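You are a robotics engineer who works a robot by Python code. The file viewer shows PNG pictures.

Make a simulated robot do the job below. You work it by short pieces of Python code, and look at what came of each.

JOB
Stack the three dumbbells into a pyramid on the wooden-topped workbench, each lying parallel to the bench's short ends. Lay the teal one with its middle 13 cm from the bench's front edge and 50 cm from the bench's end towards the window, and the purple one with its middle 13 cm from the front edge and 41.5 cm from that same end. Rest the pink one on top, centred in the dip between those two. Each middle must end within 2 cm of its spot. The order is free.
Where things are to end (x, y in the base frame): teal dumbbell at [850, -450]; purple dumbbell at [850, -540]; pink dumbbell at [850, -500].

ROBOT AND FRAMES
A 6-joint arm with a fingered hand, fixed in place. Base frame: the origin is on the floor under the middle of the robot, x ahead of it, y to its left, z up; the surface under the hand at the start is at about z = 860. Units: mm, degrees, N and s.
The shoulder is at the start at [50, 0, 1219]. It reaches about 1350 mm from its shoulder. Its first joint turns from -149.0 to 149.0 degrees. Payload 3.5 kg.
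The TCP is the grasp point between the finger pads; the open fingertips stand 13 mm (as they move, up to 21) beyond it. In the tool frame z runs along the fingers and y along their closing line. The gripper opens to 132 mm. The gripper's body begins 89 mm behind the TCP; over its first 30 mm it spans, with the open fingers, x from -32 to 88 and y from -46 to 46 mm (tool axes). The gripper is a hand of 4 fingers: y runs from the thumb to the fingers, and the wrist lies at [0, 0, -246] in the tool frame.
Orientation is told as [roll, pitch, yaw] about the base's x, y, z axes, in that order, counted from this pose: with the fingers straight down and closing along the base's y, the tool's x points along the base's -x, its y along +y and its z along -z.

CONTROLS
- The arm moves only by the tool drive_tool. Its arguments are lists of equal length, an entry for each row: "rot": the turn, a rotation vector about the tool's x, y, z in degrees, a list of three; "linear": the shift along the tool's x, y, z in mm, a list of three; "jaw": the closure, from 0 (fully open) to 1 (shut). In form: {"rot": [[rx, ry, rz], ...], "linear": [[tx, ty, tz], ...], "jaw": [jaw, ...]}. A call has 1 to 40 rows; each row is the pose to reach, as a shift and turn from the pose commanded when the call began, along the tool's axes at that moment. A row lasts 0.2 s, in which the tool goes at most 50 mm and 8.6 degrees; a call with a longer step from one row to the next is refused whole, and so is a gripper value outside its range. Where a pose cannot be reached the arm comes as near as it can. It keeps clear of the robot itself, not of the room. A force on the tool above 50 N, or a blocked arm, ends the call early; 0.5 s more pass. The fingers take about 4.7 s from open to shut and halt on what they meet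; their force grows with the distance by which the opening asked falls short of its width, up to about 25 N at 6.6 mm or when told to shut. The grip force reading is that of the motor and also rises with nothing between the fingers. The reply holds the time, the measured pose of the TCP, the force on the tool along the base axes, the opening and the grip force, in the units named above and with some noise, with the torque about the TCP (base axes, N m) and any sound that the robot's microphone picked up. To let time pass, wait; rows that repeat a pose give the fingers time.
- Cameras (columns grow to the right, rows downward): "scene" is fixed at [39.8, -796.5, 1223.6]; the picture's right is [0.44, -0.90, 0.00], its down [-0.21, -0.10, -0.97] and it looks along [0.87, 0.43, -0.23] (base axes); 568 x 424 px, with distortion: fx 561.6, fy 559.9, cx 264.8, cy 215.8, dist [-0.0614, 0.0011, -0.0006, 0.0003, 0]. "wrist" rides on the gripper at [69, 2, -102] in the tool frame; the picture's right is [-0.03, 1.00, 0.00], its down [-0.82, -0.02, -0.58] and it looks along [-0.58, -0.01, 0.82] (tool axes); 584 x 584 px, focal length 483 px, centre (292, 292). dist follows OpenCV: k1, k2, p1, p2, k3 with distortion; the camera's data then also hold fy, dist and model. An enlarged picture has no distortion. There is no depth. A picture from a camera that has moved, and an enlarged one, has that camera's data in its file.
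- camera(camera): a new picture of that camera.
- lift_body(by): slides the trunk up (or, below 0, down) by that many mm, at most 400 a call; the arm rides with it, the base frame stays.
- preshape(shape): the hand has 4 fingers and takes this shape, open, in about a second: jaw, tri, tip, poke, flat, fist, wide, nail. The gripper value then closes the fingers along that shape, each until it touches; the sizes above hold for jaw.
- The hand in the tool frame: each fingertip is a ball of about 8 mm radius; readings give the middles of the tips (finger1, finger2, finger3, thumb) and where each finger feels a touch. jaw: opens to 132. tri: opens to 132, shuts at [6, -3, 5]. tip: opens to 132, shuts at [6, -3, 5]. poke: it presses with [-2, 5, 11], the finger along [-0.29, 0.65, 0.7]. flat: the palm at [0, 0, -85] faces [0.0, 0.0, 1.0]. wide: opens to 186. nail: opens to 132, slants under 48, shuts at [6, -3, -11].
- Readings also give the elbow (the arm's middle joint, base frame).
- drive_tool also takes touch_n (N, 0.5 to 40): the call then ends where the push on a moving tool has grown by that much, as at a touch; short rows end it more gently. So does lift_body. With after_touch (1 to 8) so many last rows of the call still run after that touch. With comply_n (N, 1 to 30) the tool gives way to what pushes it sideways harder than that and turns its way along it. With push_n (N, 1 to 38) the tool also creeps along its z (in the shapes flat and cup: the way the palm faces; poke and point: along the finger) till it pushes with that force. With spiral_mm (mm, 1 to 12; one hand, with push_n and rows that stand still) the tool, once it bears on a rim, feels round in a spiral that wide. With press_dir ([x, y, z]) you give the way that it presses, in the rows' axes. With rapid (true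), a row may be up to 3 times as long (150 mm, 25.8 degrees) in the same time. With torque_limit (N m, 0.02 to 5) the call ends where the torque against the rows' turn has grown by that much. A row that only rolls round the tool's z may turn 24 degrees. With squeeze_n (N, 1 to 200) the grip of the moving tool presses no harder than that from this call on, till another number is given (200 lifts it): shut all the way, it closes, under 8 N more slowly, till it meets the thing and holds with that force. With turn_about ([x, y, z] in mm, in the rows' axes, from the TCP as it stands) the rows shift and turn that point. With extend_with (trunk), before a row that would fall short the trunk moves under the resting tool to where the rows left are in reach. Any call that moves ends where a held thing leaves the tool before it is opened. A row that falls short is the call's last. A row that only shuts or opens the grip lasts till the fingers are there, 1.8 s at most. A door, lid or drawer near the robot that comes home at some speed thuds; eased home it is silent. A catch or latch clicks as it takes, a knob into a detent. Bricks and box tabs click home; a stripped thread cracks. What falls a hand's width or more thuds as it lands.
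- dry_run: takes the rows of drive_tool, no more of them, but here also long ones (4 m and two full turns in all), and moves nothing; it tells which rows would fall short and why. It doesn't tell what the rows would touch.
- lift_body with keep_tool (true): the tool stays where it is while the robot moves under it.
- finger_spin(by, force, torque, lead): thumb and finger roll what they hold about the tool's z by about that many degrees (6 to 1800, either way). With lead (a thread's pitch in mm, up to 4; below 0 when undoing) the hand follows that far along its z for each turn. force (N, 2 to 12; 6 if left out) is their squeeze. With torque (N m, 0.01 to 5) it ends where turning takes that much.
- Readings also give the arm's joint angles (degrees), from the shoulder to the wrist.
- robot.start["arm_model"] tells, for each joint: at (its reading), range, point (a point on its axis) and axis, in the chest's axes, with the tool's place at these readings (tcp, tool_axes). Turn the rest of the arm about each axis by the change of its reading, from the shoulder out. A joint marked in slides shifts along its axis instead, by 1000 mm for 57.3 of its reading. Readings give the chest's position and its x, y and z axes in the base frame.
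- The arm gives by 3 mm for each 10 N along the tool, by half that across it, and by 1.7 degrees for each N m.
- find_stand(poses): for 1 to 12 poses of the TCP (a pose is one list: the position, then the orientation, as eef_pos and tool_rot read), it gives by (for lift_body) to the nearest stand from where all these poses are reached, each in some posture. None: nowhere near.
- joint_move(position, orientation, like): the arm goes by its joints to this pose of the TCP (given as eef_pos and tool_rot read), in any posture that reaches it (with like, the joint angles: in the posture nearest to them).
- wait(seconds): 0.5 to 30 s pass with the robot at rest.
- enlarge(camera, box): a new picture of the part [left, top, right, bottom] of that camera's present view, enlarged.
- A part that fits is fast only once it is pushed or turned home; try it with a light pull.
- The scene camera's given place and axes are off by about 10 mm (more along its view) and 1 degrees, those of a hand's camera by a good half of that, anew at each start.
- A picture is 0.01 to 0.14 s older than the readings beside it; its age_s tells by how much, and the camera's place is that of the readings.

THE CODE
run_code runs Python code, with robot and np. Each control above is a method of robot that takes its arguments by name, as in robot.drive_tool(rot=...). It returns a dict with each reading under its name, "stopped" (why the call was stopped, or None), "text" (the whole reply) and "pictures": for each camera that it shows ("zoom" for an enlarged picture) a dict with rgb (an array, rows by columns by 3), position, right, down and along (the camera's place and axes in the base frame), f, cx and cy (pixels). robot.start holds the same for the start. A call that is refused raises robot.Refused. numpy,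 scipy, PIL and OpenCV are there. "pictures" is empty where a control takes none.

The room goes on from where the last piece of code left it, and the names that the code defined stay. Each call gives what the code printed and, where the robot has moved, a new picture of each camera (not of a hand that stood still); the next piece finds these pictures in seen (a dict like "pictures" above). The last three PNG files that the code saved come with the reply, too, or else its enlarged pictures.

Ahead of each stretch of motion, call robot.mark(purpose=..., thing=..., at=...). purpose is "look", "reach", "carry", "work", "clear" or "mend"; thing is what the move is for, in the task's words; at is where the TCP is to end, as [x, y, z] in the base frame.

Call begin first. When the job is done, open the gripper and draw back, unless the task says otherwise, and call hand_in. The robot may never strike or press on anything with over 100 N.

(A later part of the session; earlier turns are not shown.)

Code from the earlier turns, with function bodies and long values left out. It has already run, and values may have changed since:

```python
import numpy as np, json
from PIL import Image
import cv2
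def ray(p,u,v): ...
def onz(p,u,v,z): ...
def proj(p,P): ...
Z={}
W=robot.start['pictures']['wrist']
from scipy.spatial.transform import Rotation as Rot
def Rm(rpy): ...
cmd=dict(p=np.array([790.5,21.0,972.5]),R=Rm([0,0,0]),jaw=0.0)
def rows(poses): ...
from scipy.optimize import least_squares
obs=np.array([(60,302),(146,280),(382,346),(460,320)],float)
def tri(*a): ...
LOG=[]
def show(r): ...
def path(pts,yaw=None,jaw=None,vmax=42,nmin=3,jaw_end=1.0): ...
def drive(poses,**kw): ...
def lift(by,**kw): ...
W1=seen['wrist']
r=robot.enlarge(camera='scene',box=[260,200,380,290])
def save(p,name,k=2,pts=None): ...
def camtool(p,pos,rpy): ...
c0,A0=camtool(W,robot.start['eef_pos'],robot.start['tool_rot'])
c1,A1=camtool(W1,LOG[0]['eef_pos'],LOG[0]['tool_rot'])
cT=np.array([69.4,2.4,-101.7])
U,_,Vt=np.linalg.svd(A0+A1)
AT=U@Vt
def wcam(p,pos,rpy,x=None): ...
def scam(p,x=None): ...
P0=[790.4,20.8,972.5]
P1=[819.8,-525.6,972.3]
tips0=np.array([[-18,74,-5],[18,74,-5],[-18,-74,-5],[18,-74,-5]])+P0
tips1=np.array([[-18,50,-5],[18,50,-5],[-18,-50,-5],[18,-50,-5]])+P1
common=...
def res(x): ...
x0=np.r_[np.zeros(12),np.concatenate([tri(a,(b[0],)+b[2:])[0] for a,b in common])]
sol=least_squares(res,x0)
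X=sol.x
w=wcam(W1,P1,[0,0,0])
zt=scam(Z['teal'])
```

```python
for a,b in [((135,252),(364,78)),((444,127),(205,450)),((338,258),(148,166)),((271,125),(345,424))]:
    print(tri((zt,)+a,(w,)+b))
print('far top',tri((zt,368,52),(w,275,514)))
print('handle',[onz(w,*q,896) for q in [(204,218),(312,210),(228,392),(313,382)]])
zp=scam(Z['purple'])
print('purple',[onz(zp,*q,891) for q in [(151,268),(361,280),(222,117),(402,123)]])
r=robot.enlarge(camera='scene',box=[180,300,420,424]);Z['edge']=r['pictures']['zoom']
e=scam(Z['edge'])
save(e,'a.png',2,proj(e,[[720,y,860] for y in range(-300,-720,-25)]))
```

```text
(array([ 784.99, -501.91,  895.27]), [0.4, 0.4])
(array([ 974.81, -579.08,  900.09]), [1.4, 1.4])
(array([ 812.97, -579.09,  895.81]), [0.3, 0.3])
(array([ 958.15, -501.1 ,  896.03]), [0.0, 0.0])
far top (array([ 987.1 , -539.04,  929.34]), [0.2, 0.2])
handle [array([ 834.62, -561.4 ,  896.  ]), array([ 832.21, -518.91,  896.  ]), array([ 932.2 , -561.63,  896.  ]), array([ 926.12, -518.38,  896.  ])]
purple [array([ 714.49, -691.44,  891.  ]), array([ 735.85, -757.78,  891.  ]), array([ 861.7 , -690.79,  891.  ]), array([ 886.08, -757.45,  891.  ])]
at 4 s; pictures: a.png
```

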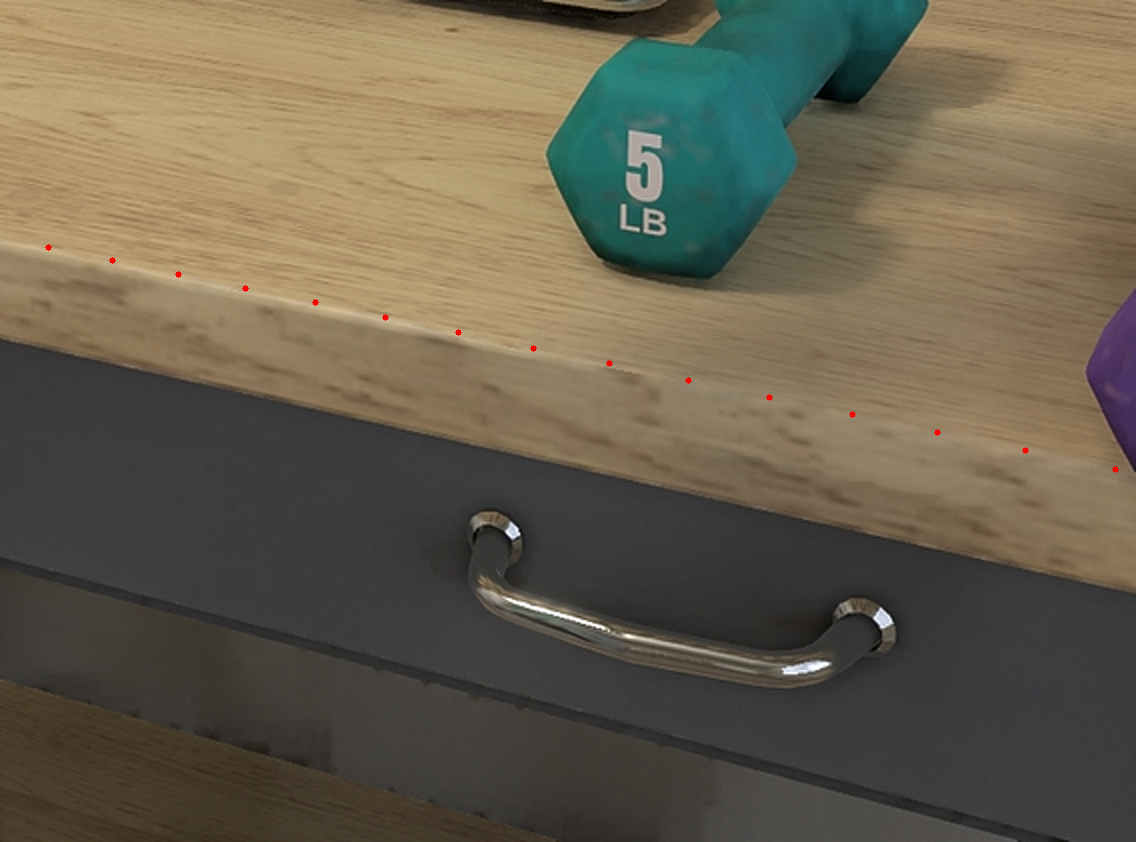

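```python
robot.mark(purpose='reach',thing='teal dumbbell',at=[885,-540,883.5])
r=drive(path([(885.5,-540)],jaw=0.46,nmin=4))
r=lift(-89)
r=robot.enlarge(camera='scene',box=[270,210,410,335])
```

```text
clock: 5.6
eef_pos: [882.9, -538.6, 972.7]
tool_rot: [0.0, 0.1, -0.1]
force: [-0.3, -0.1, 1.1]
wrist_torque: [-0.02, 0.0, 0.0]
finger_gap: 71.3
finger_force: 0.0
shape: jaw
fingertips: [[17.5, 43.0, 4.6], [-17.6, 42.6, 4.9], [-18.1, -42.9, 5.9], [17.5, -44.0, 4.7]]
joint angles: [32.9, 0.0, 14.7, 14.7, 0.0, -90.1, -122.9]
elbow: [802.1, -487.7, 1220.4]
joints allow a turn about the tool's z of: [290.0, -50.0]
trunk travel left (down, up): [-884.0, 86.0]
chest position: [0.2, 0.5, 1218.7]
chest axes: [[1.0, 0.0, -0.0001], [0.0, 1.0, 0.0], [0.0001, 0.0, 1.0]]
clock: 7.2
eef_pos: [883.0, -538.4, 884.1]
tool_rot: [0.0, 0.0, -0.1]
force: [-0.8, -0.4, -0.3]
wrist_torque: [0.0, -0.02, -0.04]
finger_gap: 71.3
finger_force: 0.1
shape: jaw
fingertips: [[17.5, 42.9, 5.3], [-18.2, 43.1, 6.3], [-18.1, -42.9, 5.9], [17.5, -44.0, 4.7]]
joint angles: [32.9, 0.0, 14.7, 14.7, 0.0, -90.0, -122.9]
elbow: [797.5, -482.9, 1129.4]
trunk travel left (down, up): [-795.0, 175.0]
chest position: [0.6, -0.2, 1129.8]
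chest axes: [[1.0, 0.0, 0.0], [0.0, 1.0, 0.0], [0.0, 0.0, 1.0]]
at 7 s; pictures: scene, wrist, 042_zoom.png
```

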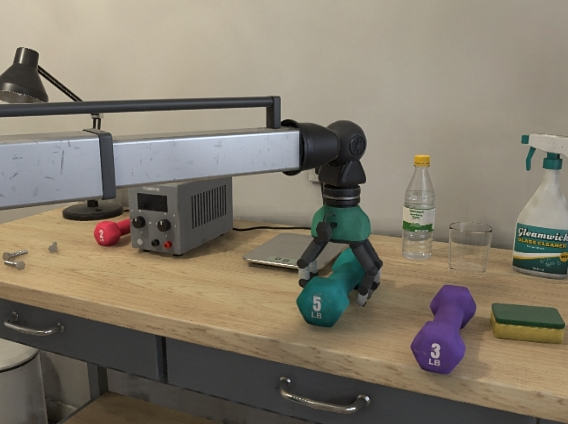

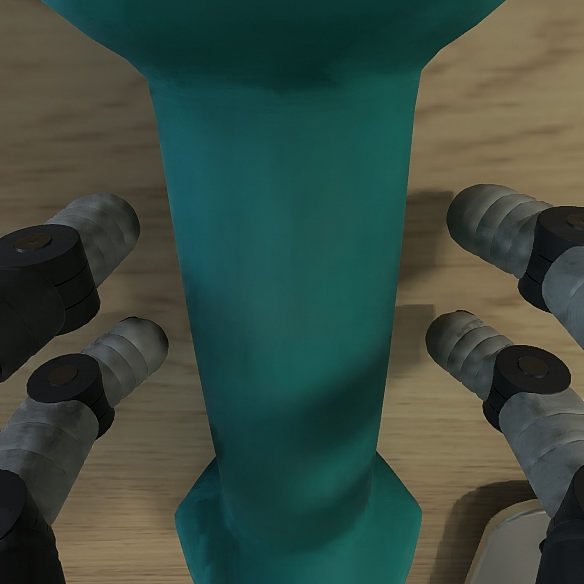

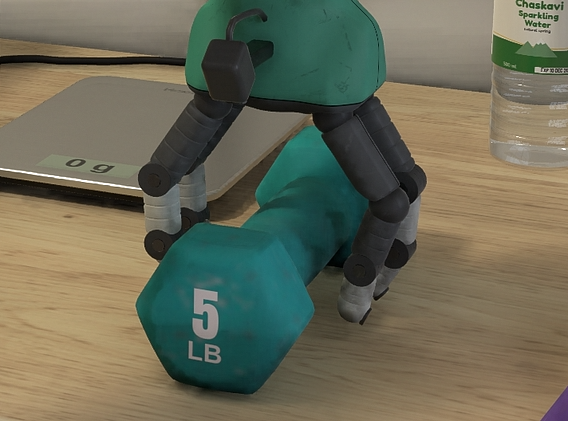

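```python
W2=seen['wrist'];S2=seen['scene']
r=robot.enlarge(camera='scene',box=[0,35,140,235]);Z['lamp']=r['pictures']['zoom']
robot.mark(purpose='reach',thing='teal dumbbell',at=[885,-540,883.5])
r=drive([(cmd['p'],[0,0,0],1.0)])
```

```text
clock: 9.4
eef_pos: [883.7, -540.3, 880.7]
tool_rot: [0.1, 0.2, 0.0]
force: [-2.0, -0.3, -13.3]
mean force: [-0.37, -0.05, -1.92]
wrist_torque: [0.0, 0.05, 0.02]
finger_gap: 26.8
finger_force: 25.0
shape: jaw
fingertips: [[17.5, 20.5, 4.7], [-17.5, 20.0, 4.8], [-17.6, -18.4, 3.9], [18.1, -19.8, 4.1]]
touch: [[18.4, 17.6, 1.7], [-18.4, 17.1, 2.1], [-17.8, -15.1, 1.4], [17.7, -18.2, -2.9]]
joint angles: [33.0, 0.0, 14.7, 14.7, 0.0, -90.1, -123.0]
elbow: [800.6, -489.2, 1131.1]
joints allow a turn about the tool's z of: [290.0, -50.0]
trunk travel left (down, up): [-795.0, 175.0]
chest position: [1.5, -2.0, 1129.6]
chest axes: [[1.0, 0.0, -0.0014], [0.0, 1.0, 0.001], [0.0014, -0.001, 1.0]]
at 9 s; pictures: scene, wrist, 044_zoom.png
```

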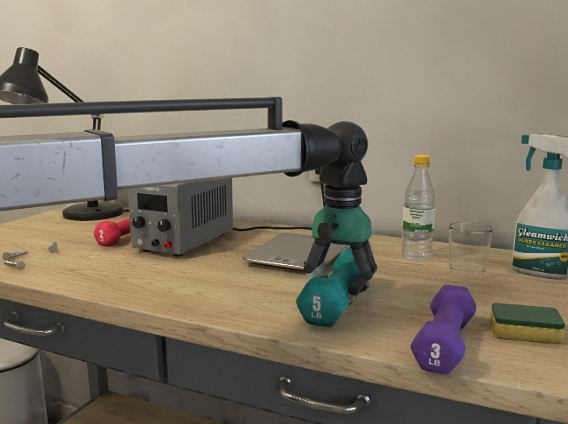

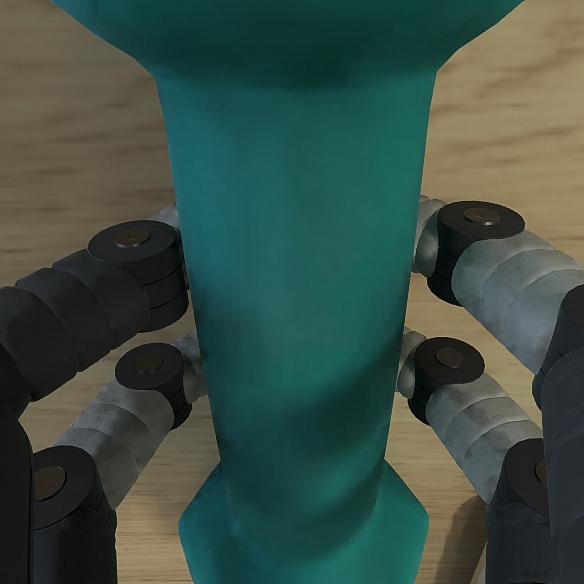

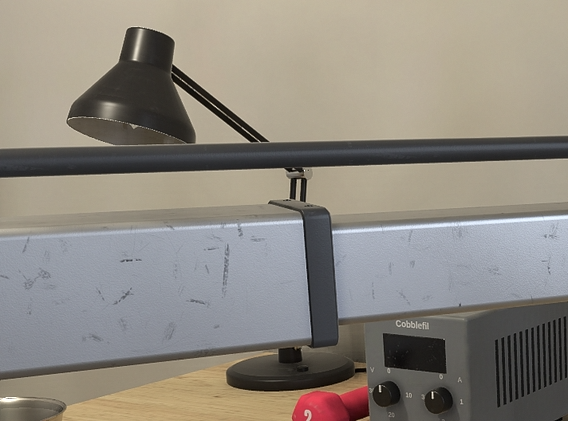

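```python
robot.mark(purpose='carry',thing='teal dumbbell',at=[848,-453,883.5])
r=lift(35)
if r['stopped'] is None and r['force'][2]<-18:
    r=drive(path([(848,-453.5)],vmax=22))
```

```text
clock: 10.7
eef_pos: [885.2, -539.4, 922.9]
tool_rot: [0.0, 0.2, 0.0]
force: [0.2, 0.3, -22.5]
wrist_torque: [-0.02, 0.05, 0.0]
finger_gap: 26.8
finger_force: 25.0
shape: jaw
fingertips: [[17.5, 20.5, 4.7], [-17.5, 20.0, 4.8], [-17.6, -18.4, 3.9], [18.1, -19.8, 4.1]]
touch: [[17.8, 17.1, 1.5], [-17.6, 16.8, 2.2], [-18.1, -15.2, 1.4], [17.8, -17.6, -2.8]]
joint angles: [32.9, 0.0, 14.7, 14.7, -0.1, -90.0, -122.9]
elbow: [800.5, -486.4, 1170.8]
trunk travel left (down, up): [-830.0, 140.0]
chest position: [1.7, -1.2, 1170.7]
chest axes: [[1.0, 0.0, -0.0017], [0.0, 1.0, 0.001], [0.0017, -0.001, 1.0]]
clock: 12.8
eef_pos: [846.8, -453.2, 923.1]
tool_rot: [0.0, 0.2, 0.0]
force: [0.3, 0.0, -21.3]
wrist_torque: [-0.06, 0.0, -0.01]
finger_gap: 26.8
finger_force: 25.2
shape: jaw
fingertips: [[17.5, 20.5, 4.7], [-17.5, 20.0, 4.8], [-17.6, -18.4, 3.9], [18.1, -19.8, 4.1]]
touch: [[17.5, 17.3, 2.5], [-17.8, 17.5, 1.7], [-18.1, -14.8, 0.8], [18.2, -17.8, -3.5]]
joint angles: [29.6, 0.0, 12.5, 12.5, -0.1, -90.0, -119.6]
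elbow: [758.1, -403.7, 1170.9]
joints allow a turn about the tool's z of: [290.0, -50.0]
trunk travel left (down, up): [-830.0, 140.0]
chest position: [1.7, -1.1, 1170.3]
chest axes: [[1.0, 0.0, -0.0017], [0.0, 1.0, 0.0009], [0.0017, -0.0009, 1.0]]
at 13 s; pictures: scene, wrist
```

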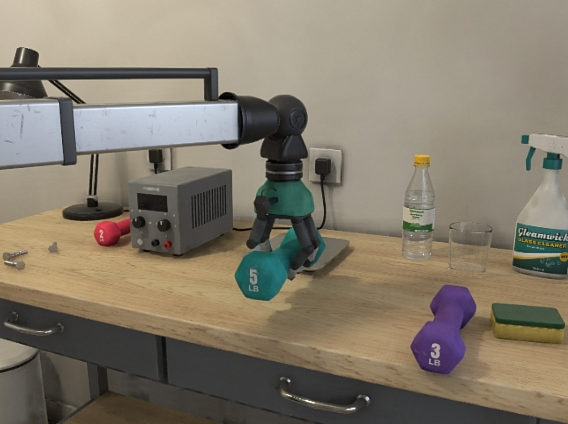

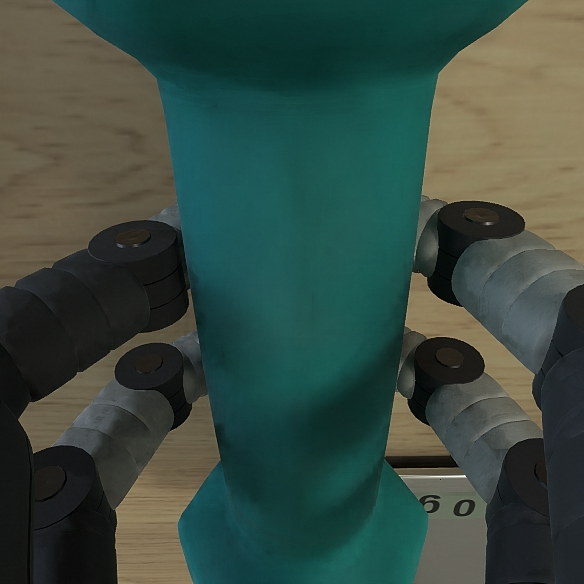

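```python
r=lift(-46,touch_n=14)
```

```text
clock: 16.7
eef_pos: [846.5, -454.3, 876.4]
tool_rot: [0.0, 0.3, 0.1]
force: [-0.4, -2.1, -19.4]
wrist_torque: [-0.03, 0.13, 0.08]
finger_gap: 25.1
finger_force: 24.8
shape: jaw
fingertips: [[18.0, 15.5, 3.8], [-18.4, 16.4, 4.3], [-17.7, -15.1, 3.3], [18.2, -17.1, 2.7]]
touch: [[18.9, 15.0, -1.7], [-18.5, 13.7, -0.8], [-18.0, -11.8, -0.5], [18.5, -17.0, -6.5]]
joint angles: [29.6, 0.0, 12.5, 12.5, -0.1, -90.2, -119.7]
elbow: [757.8, -402.1, 1123.6]
trunk travel left (down, up): [-784.0, 186.0]
chest position: [1.4, -0.7, 1124.5]
chest axes: [[1.0, 0.0, -0.0015], [0.0, 1.0, 0.0009], [0.0015, -0.0009, 1.0]]
at 17 s; pictures: scene, wrist
```

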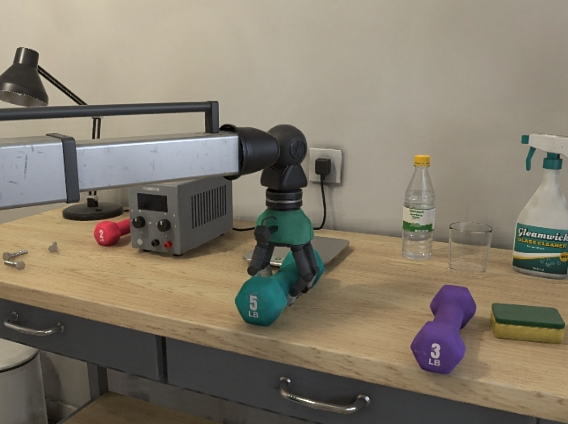

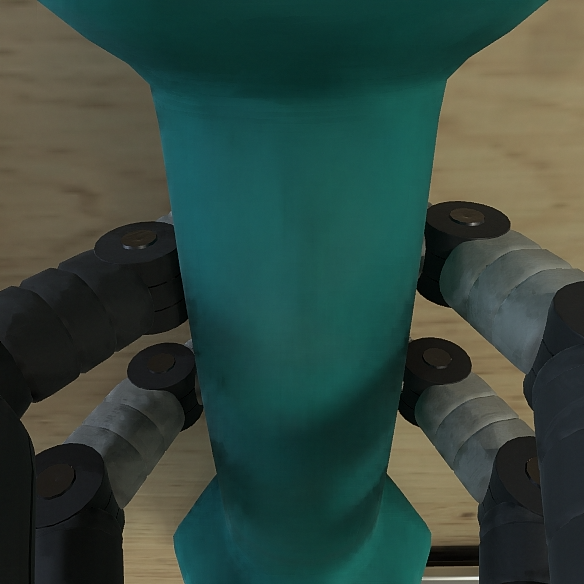

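```python
r=robot.enlarge(camera='scene',box=[220,235,340,335]);p=scam(r['pictures']['zoom'])
def hexpts(c,R,a,b):
    return np.array([[c[0]+s,c[1]+R*np.cos(t),c[2]+R*1.03*np.sin(t)] for s in(-b,-a,a,b) for t in np.radians(np.arange(0,360,60))])
save(p,'a.png',2,proj(p,hexpts([848,-454,895.5],39,72.5,100.5)))
save(zt,'b.png',2,proj(zt,hexpts([885.5,-540.3,895.5],39,72.5,100.5)))
```

```text
at 17 s; pictures: a.png, b.png
```

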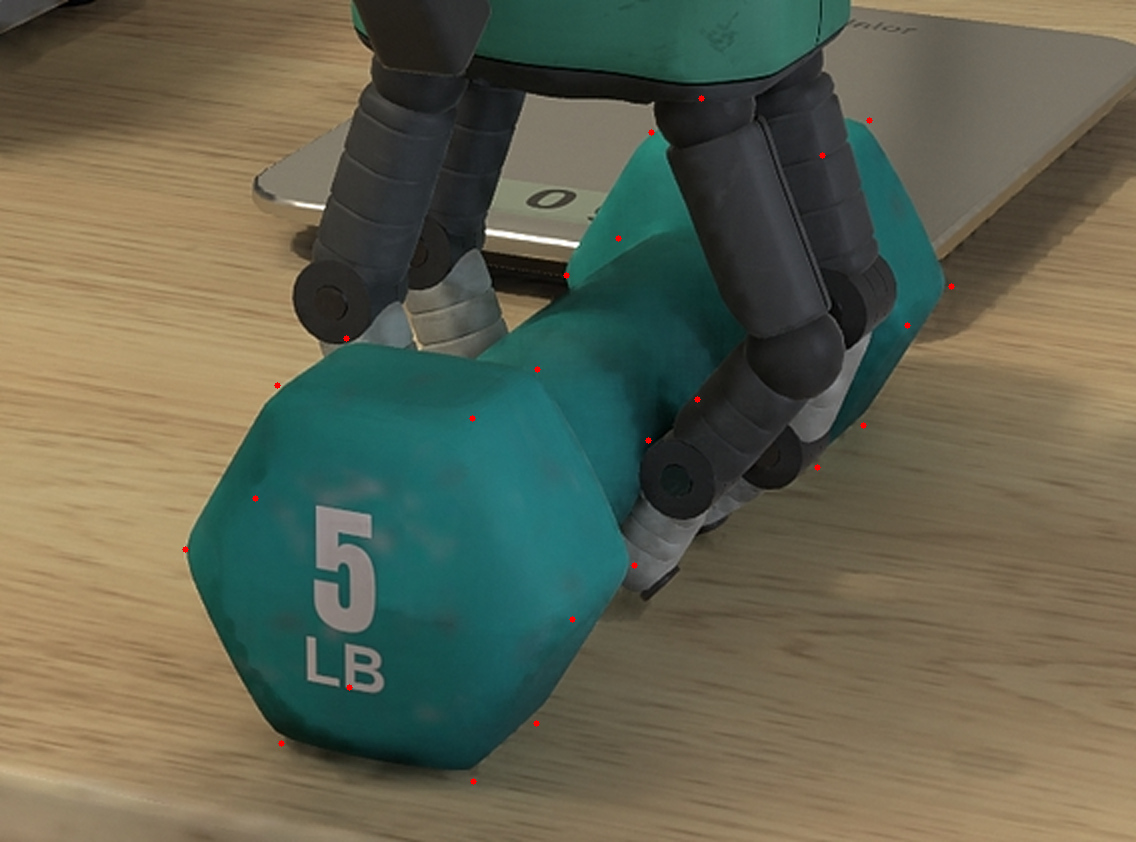

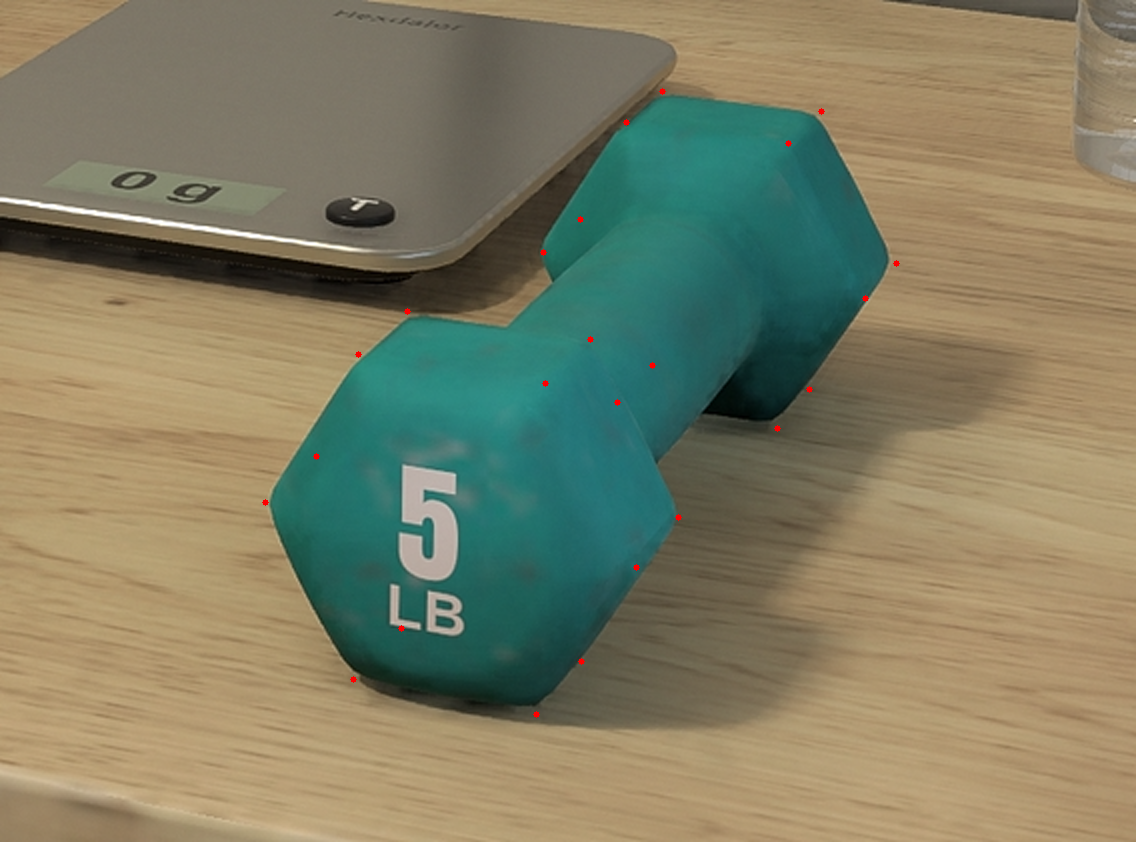

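```python
def lift(by,**kw):
    r=robot.lift_body(by=float(by),**kw)
    cmd['p']=np.array([cmd['p'][0],cmd['p'][1],r['chest position'][2]-246.3])
    show(r);return r
cmd['p'][2]=1124.5-246.3
robot.mark(purpose='clear',thing='teal dumbbell',at=[848,-453.5,962])
r=drive([(cmd['p'],[0,0,0],0.5)])
assert r['finger_gap']>60
r=lift(85)
W3=robot.camera(camera='wrist')['pictures']['wrist'];P3=r['eef_pos']
assert r['eef_pos'][2]>953
robot.mark(purpose='reach',thing='purple dumbbell',at=[800,-724.5,882])
r=drive(path([(800,-724.5)],vmax=40))
```

```text
clock: 18.4
eef_pos: [845.1, -451.1, 873.7]
tool_rot: [0.1, -0.2, 0.1]
force: [-0.1, 1.3, 11.1]
mean force: [0.27, -0.74, 0.57]
wrist_torque: [0.1, -0.09, -0.02]
finger_gap: 63.9
finger_force: 0.2
shape: jaw
fingertips: [[17.4, 43.6, 5.1], [-17.5, 43.4, 5.0], [-18.3, -42.8, 5.3], [17.9, -36.1, 5.2]]
touch: [[19.1, 46.3, 13.5], [-17.5, 45.3, 14.3], [-17.7, -43.9, 14.0], -]
joint angles: [29.6, 0.0, 12.5, 12.5, 0.2, -90.0, -119.6]
elbow: [760.0, -404.6, 1118.3]
joints allow a turn about the tool's z of: [290.0, -50.0]
trunk travel left (down, up): [-784.0, 186.0]
chest position: [-0.8, 0.5, 1119.4]
chest axes: [[1.0, 0.0, 0.0009], [0.0, 1.0, -0.0006], [-0.0009, 0.0006, 1.0]]
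clock: 19.9
eef_pos: [846.7, -453.2, 959.2]
tool_rot: [0.0, 0.0, 0.0]
force: [0.0, -0.4, -0.9]
wrist_torque: [0.01, 0.02, 0.04]
finger_gap: 66.1
finger_force: 0.0
shape: jaw
fingertips: [[18.2, 41.0, 5.0], [-18.1, 40.7, 4.7], [-18.9, -40.7, 5.4], [17.6, -41.1, 6.4]]
joint angles: [29.6, 0.0, 12.5, 12.5, 0.0, -90.0, -119.6]
elbow: [759.2, -399.2, 1200.7]
trunk travel left (down, up): [-869.0, 101.0]
chest position: [0.3, -0.2, 1203.0]
chest axes: [[1.0, 0.0, -0.0001], [0.0, 1.0, 0.0], [0.0001, 0.0, 1.0]]
clock: 22.5
eef_pos: [797.1, -722.4, 958.7]
tool_rot: [0.0, 0.0, 0.0]
force: [0.0, 1.3, -0.1]
wrist_torque: [0.01, -0.01, -0.01]
finger_gap: 66.1
finger_force: 0.1
shape: jaw
fingertips: [[18.2, 41.0, 5.0], [-18.1, 40.7, 4.7], [-18.9, -40.7, 5.4], [17.6, -41.1, 6.4]]
joint angles: [44.0, 0.0, 16.0, 16.0, 0.0, -90.0, -134.0]
elbow: [724.4, -649.8, 1205.2]
joints allow a turn about the tool's z of: [300.0, -30.0]
trunk travel left (down, up): [-869.0, 101.0]
chest position: [0.2, -0.2, 1203.0]
chest axes: [[1.0, -0.0001, 0.0], [0.0001, 1.0, 0.0], [0.0, 0.0, 1.0]]
at 23 s; pictures: scene, wrist
```

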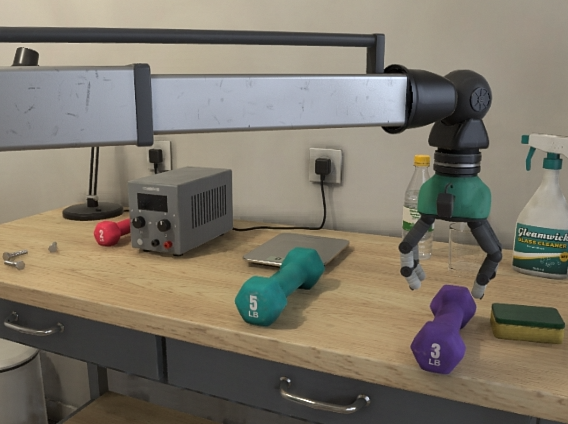

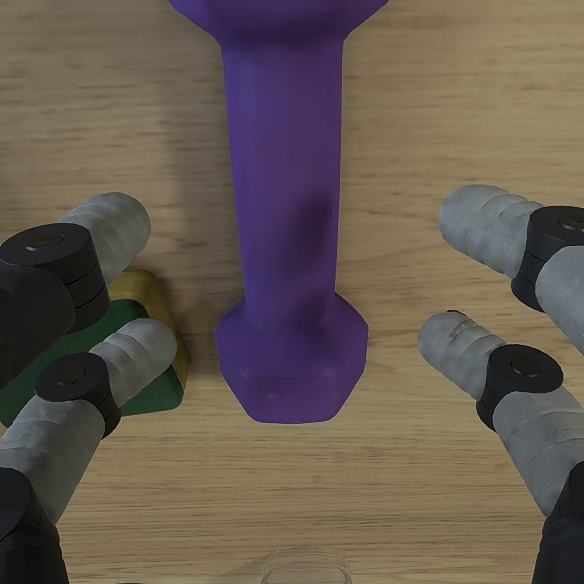

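```python
W4=seen['wrist'];P4=[797.1,-722.4,958.3]
w=wcam(W4,P4,[0,0,0])
print('corners',[onz(w,*q,890.5) for q in [(215,331),(218,365),(369,326),(366,362)]])
print('handle',[onz(w,*q,892) for q in [(221,45),(344,40),(244,297),(335,293)]])
print('far top',onz(w,293,423,920), tri((zp,322,41),(w,293,423)))
print(tri((zp,222,117),(w,369,326)),tri((zp,402,123),(w,218,365)))
print('sponge',onz(w,150,272,860),onz(w,190,360,860))
r=robot.enlarge(camera='scene',box=[220,235,340,335]);Z['teal2']=r['pictures']['zoom'];p=scam(Z['teal2'])
save(p,'a.png',2,proj(p,hexpts([848,-454,895.5],39,72.5,100.5)))
save(zp,'b.png',2,proj(zp,hexpts([800,-724.5,890.5],33.5,62,87)))
w3=wcam(W3,P3,[0,0,0]);save(w3,'c.png',2,proj(w3,hexpts([848,-454,895.5],39,72.5,100.5)))
```

```text
corners [array([ 862.37, -758.55,  890.5 ]), array([ 882.68, -759.49,  890.5 ]), array([ 861.19, -691.16,  890.5 ]), array([ 882.47, -691.11,  890.5 ])]
handle [array([ 749.69, -743.6 ,  892.  ]), array([ 749.21, -706.44,  892.  ]), array([ 843.32, -744.15,  892.  ]), array([ 842.21, -706.6 ,  892.  ])]
far top [ 888.67 -724.98  920.  ] (array([ 888.38, -724.6 ,  920.09]), [0.4, 0.4])
(array([ 860.35, -691.17,  891.53]), [0.2, 0.2]) (array([ 879.21, -758.26,  893.9 ]), [0.5, 0.5])
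sponge [ 850.32 -792.22  860.  ] [ 907.36 -781.32  860.  ]
at 23 s; pictures: a.png, b.png, c.png
```

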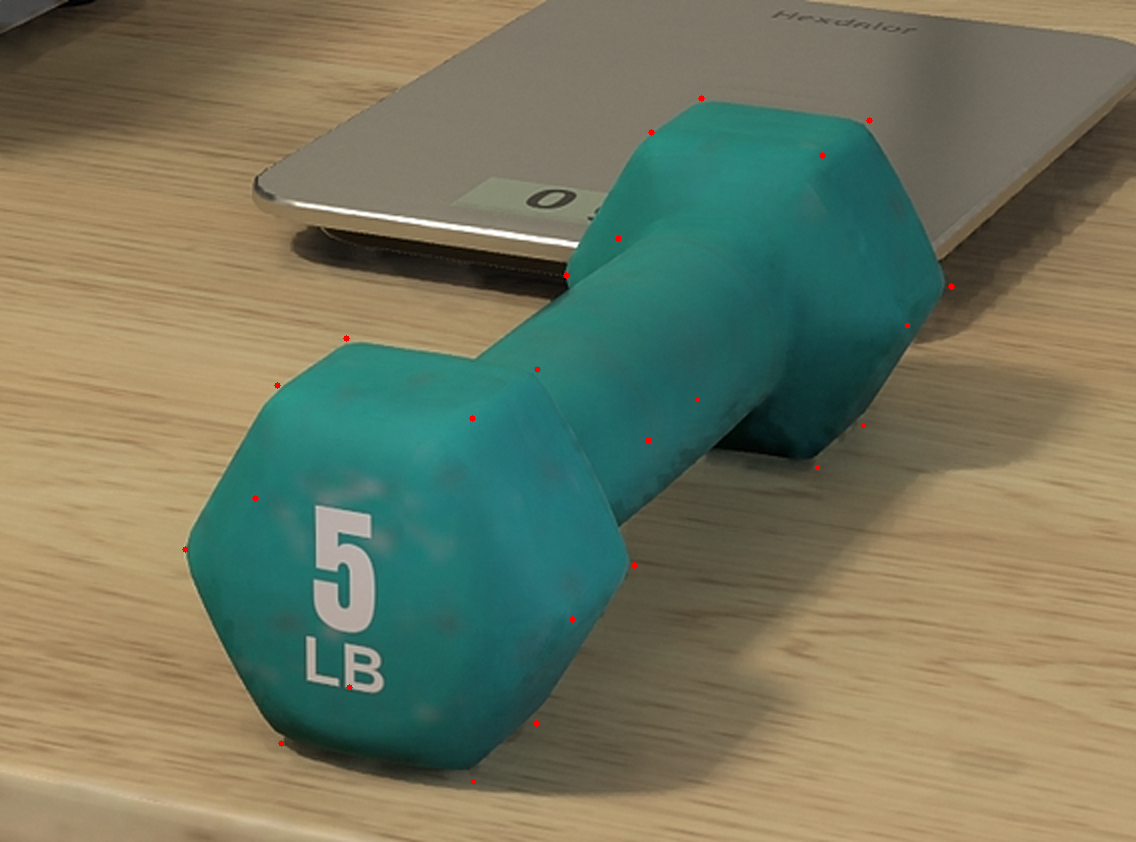

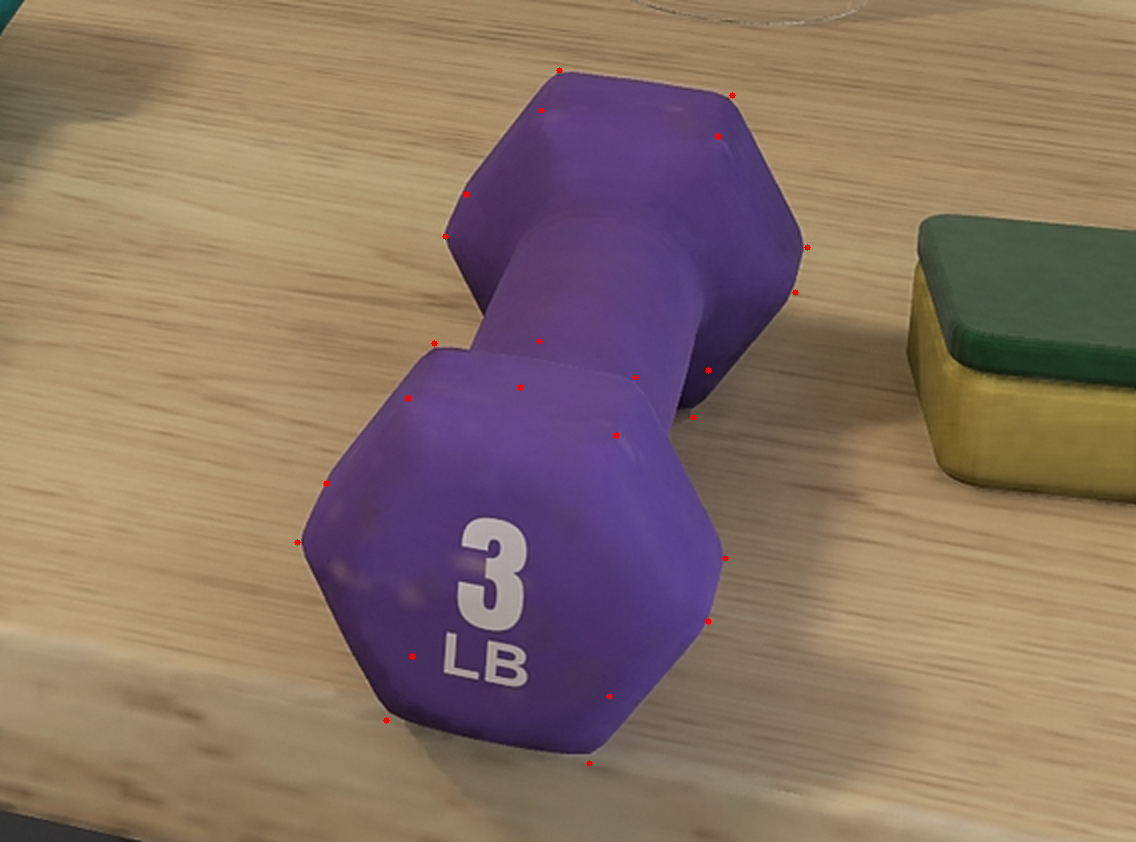

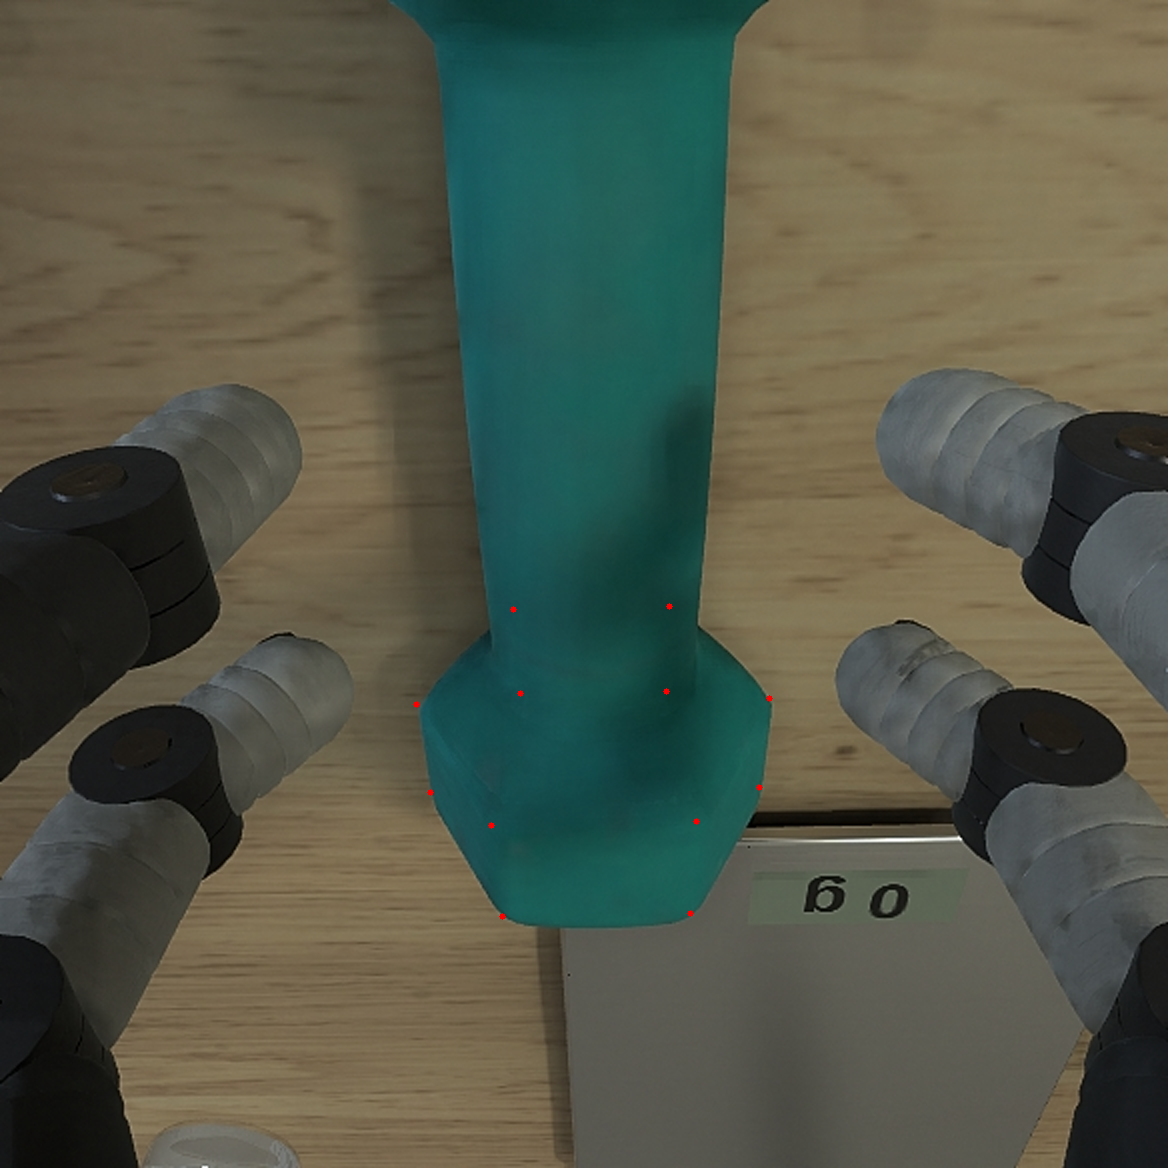

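```python
robot.mark(purpose='reach',thing='purple dumbbell',at=[799,-724,882.5])
r=lift(-75.5)
assert r['stopped'] is None and abs(r['force'][2])<4
r=drive([(cmd['p'],[0,0,0],1.0)])
```

```text
clock: 23.9
eef_pos: [797.3, -722.5, 881.8]
tool_rot: [0.0, 0.0, 0.0]
force: [0.6, 0.7, 0.2]
wrist_torque: [0.0, -0.01, -0.01]
finger_gap: 66.1
finger_force: 0.1
shape: jaw
fingertips: [[18.2, 41.0, 5.0], [-18.1, 40.7, 4.7], [-18.9, -40.7, 5.4], [17.6, -41.1, 6.4]]
joint angles: [44.0, 0.0, 16.0, 16.0, 0.0, -90.0, -134.0]
elbow: [724.0, -652.9, 1127.3]
trunk travel left (down, up): [-793.0, 177.0]
chest position: [-0.4, -0.1, 1129.0]
chest axes: [[1.0, 0.0, 0.0], [0.0, 1.0, 0.0], [0.0, 0.0, 1.0]]
clock: 26.4
eef_pos: [798.4, -724.3, 881.4]
tool_rot: [0.1, 0.1, 0.0]
force: [0.1, 0.1, -7.3]
mean force: [-0.08, -0.34, -1.42]
wrist_torque: [0.02, 0.0, 0.0]
finger_gap: 25.0
finger_force: 24.9
shape: jaw
fingertips: [[19.0, 17.5, 4.8], [-18.3, 17.3, 4.8], [-17.8, -18.5, 3.7], [17.8, -19.4, 4.1]]
touch: [[18.3, 14.5, 2.6], [-17.7, 14.1, 1.7], [-18.3, -13.5, 0.5], [18.2, -16.3, -2.3]]
joint angles: [44.0, 0.0, 16.0, 16.0, 0.0, -90.0, -134.0]
elbow: [724.0, -652.9, 1127.3]
joints allow a turn about the tool's z of: [300.0, -30.0]
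trunk travel left (down, up): [-793.0, 177.0]
chest position: [1.6, -1.3, 1128.6]
chest axes: [[1.0, 0.0, -0.001], [0.0, 1.0, 0.0009], [0.001, -0.0009, 1.0]]
at 26 s; pictures: scene, wrist
```

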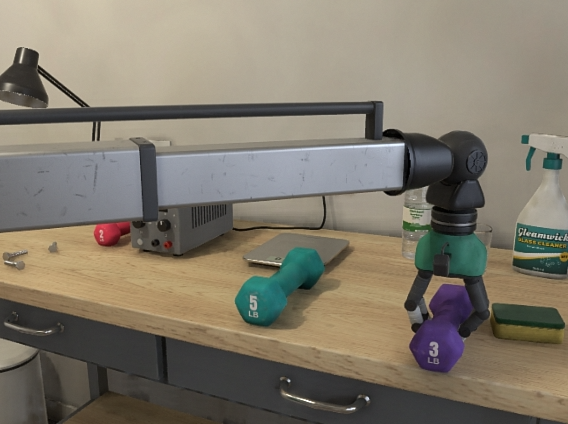

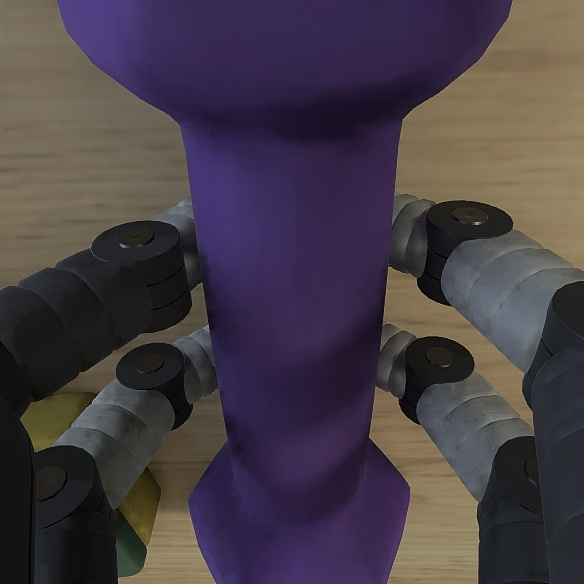

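```python
robot.mark(purpose='carry',thing='purple dumbbell',at=[848,-538.5,882])
r=lift(25);P5=r['eef_pos'];R5=r['tool_rot']
W5=robot.camera(camera='wrist')['pictures']['wrist']
Z['purple2']=robot.enlarge(camera='scene',box=[390,260,500,370])['pictures']['zoom']
c=np.array(P5)+[1,0,9.5]
w=wcam(W5,P5,R5);p=scam(Z['purple2'])
save(w,'a.png',2,proj(w,hexpts(c,33.5,62,87)));save(p,'b.png',2,proj(p,hexpts(c,33.5,62,87)))
```

```text
clock: 27.4
eef_pos: [798.3, -723.0, 908.8]
tool_rot: [0.0, 0.1, 0.0]
force: [-1.0, -0.7, -13.6]
wrist_torque: [0.01, 0.01, -0.03]
finger_gap: 25.1
finger_force: 25.2
shape: jaw
fingertips: [[19.0, 17.5, 4.8], [-18.3, 17.3, 4.8], [-17.8, -18.5, 3.7], [17.8, -19.4, 4.1]]
touch: [[17.8, 14.1, 1.4], [-18.2, 14.2, 2.2], [-18.1, -14.6, 0.4], [18.6, -16.5, -2.4]]
joint angles: [44.0, 0.0, 16.0, 16.0, 0.0, -90.0, -134.0]
elbow: [725.1, -652.6, 1157.3]
trunk travel left (down, up): [-818.0, 152.0]
chest position: [2.7, -1.7, 1156.4]
chest axes: [[1.0, 0.0, -0.0011], [0.0, 1.0, 0.001], [0.0011, -0.001, 1.0]]
at 27 s; pictures: scene, wrist, a.png, b.png
```

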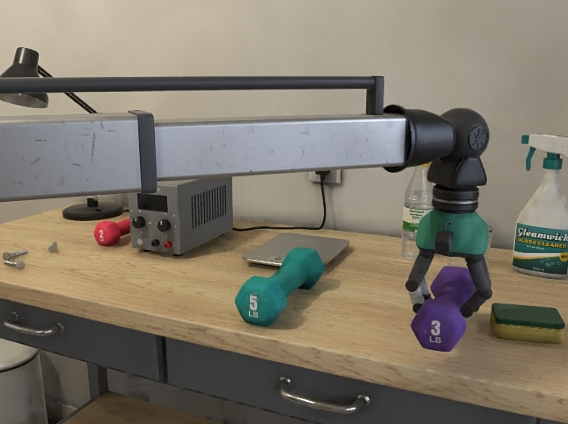

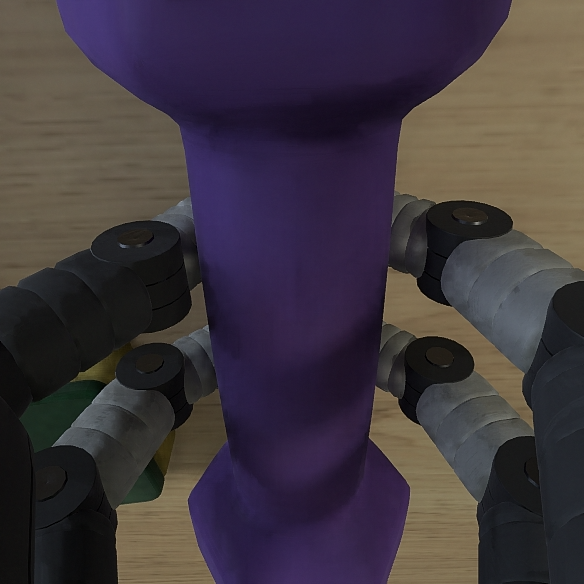

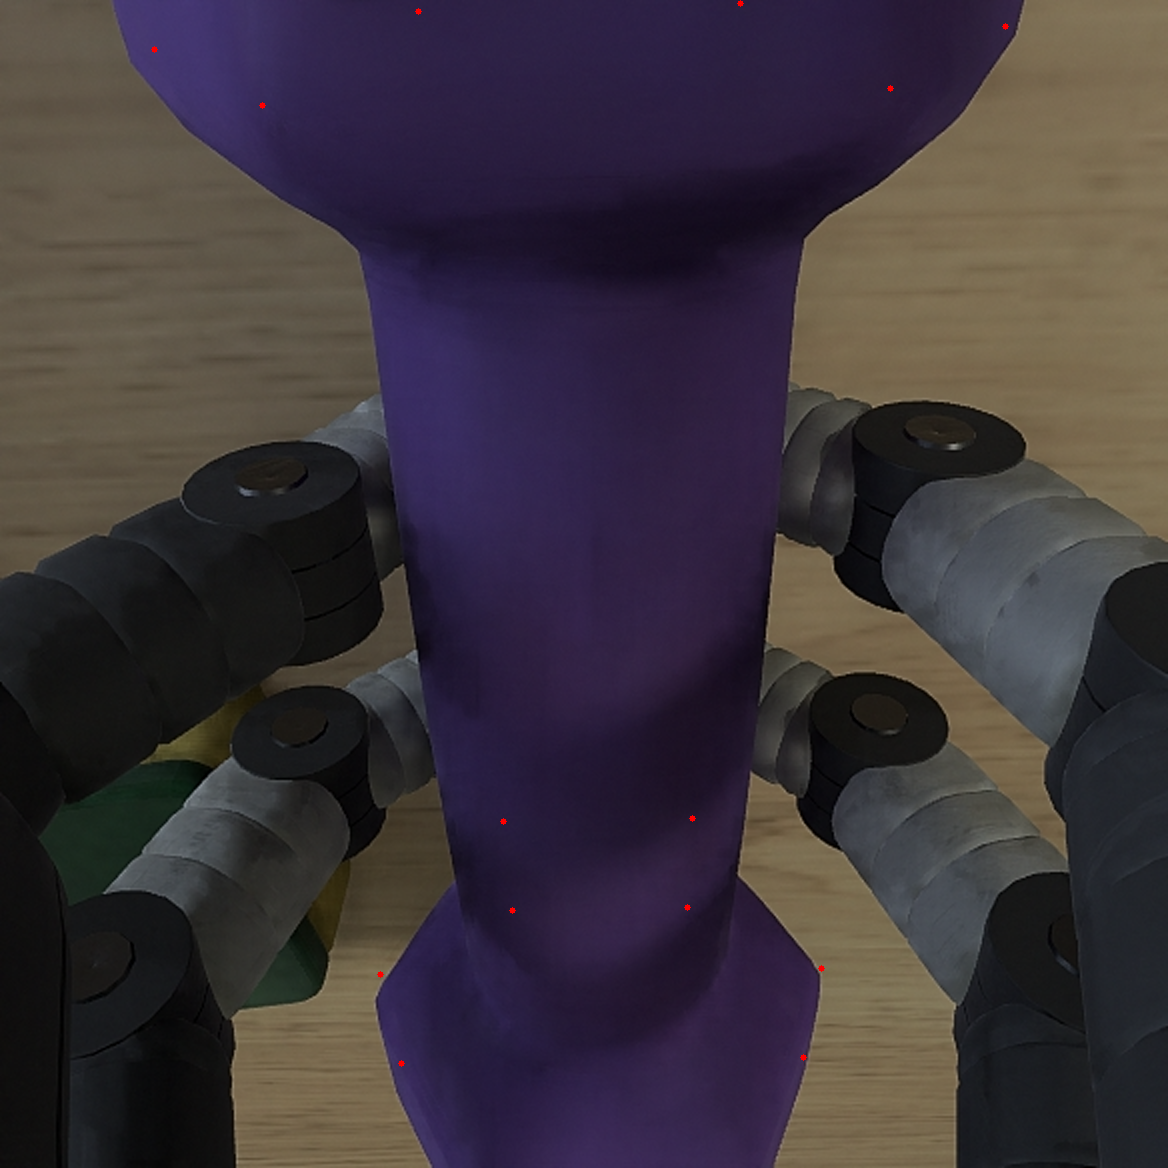

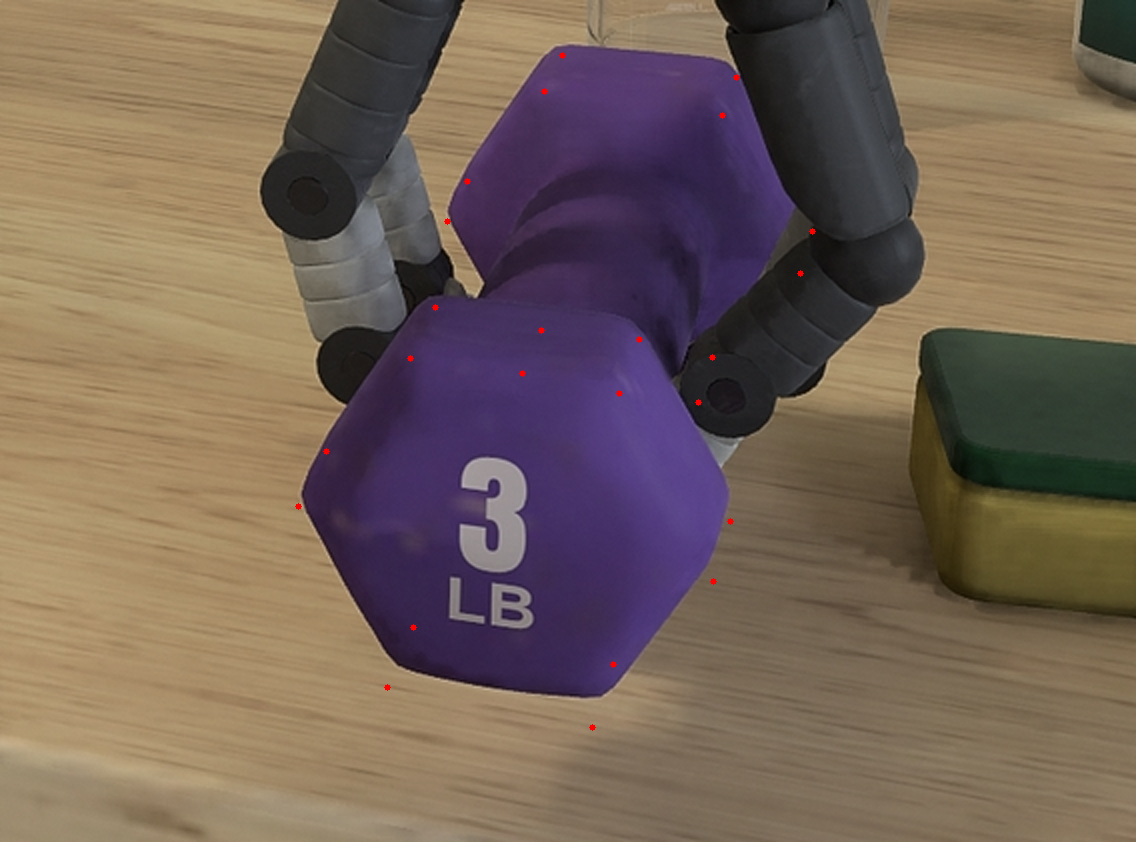

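```python
r=drive(path([(840,-640),(848,-538.3)],vmax=28))
Z['purple3']=robot.enlarge(camera='scene',box=[230,220,390,340])['pictures']['zoom']
p=scam(Z['purple3']);c=np.array(r['eef_pos'])+[1.5,0,11]
save(p,'b.png',2,proj(p,hexpts(c,33.5,62,87)))
```

```text
clock: 30.0
eef_pos: [846.1, -537.6, 909.0]
tool_rot: [0.0, 0.1, 0.0]
force: [-0.4, 0.3, -12.9]
wrist_torque: [0.02, 0.0, 0.01]
finger_gap: 24.3
finger_force: 24.9
shape: jaw
fingertips: [[17.9, 16.8, 5.6], [-18.8, 17.1, 4.1], [-17.8, -18.5, 3.7], [17.8, -19.4, 4.1]]
touch: [[18.0, 13.2, 3.0], [-18.6, 13.6, 1.1], [-18.0, -14.6, 1.1], [18.0, -17.1, -1.6]]
joint angles: [34.0, 0.0, 13.7, 13.7, -0.1, -90.0, -124.0]
elbow: [764.3, -481.3, 1155.2]
joints allow a turn about the tool's z of: [290.0, -40.0]
trunk travel left (down, up): [-818.0, 152.0]
chest position: [2.6, -1.4, 1156.0]
chest axes: [[1.0, 0.0, -0.001], [0.0, 1.0, 0.0007], [0.001, -0.0007, 1.0]]
at 30 s; pictures: scene, wrist, b.png
```

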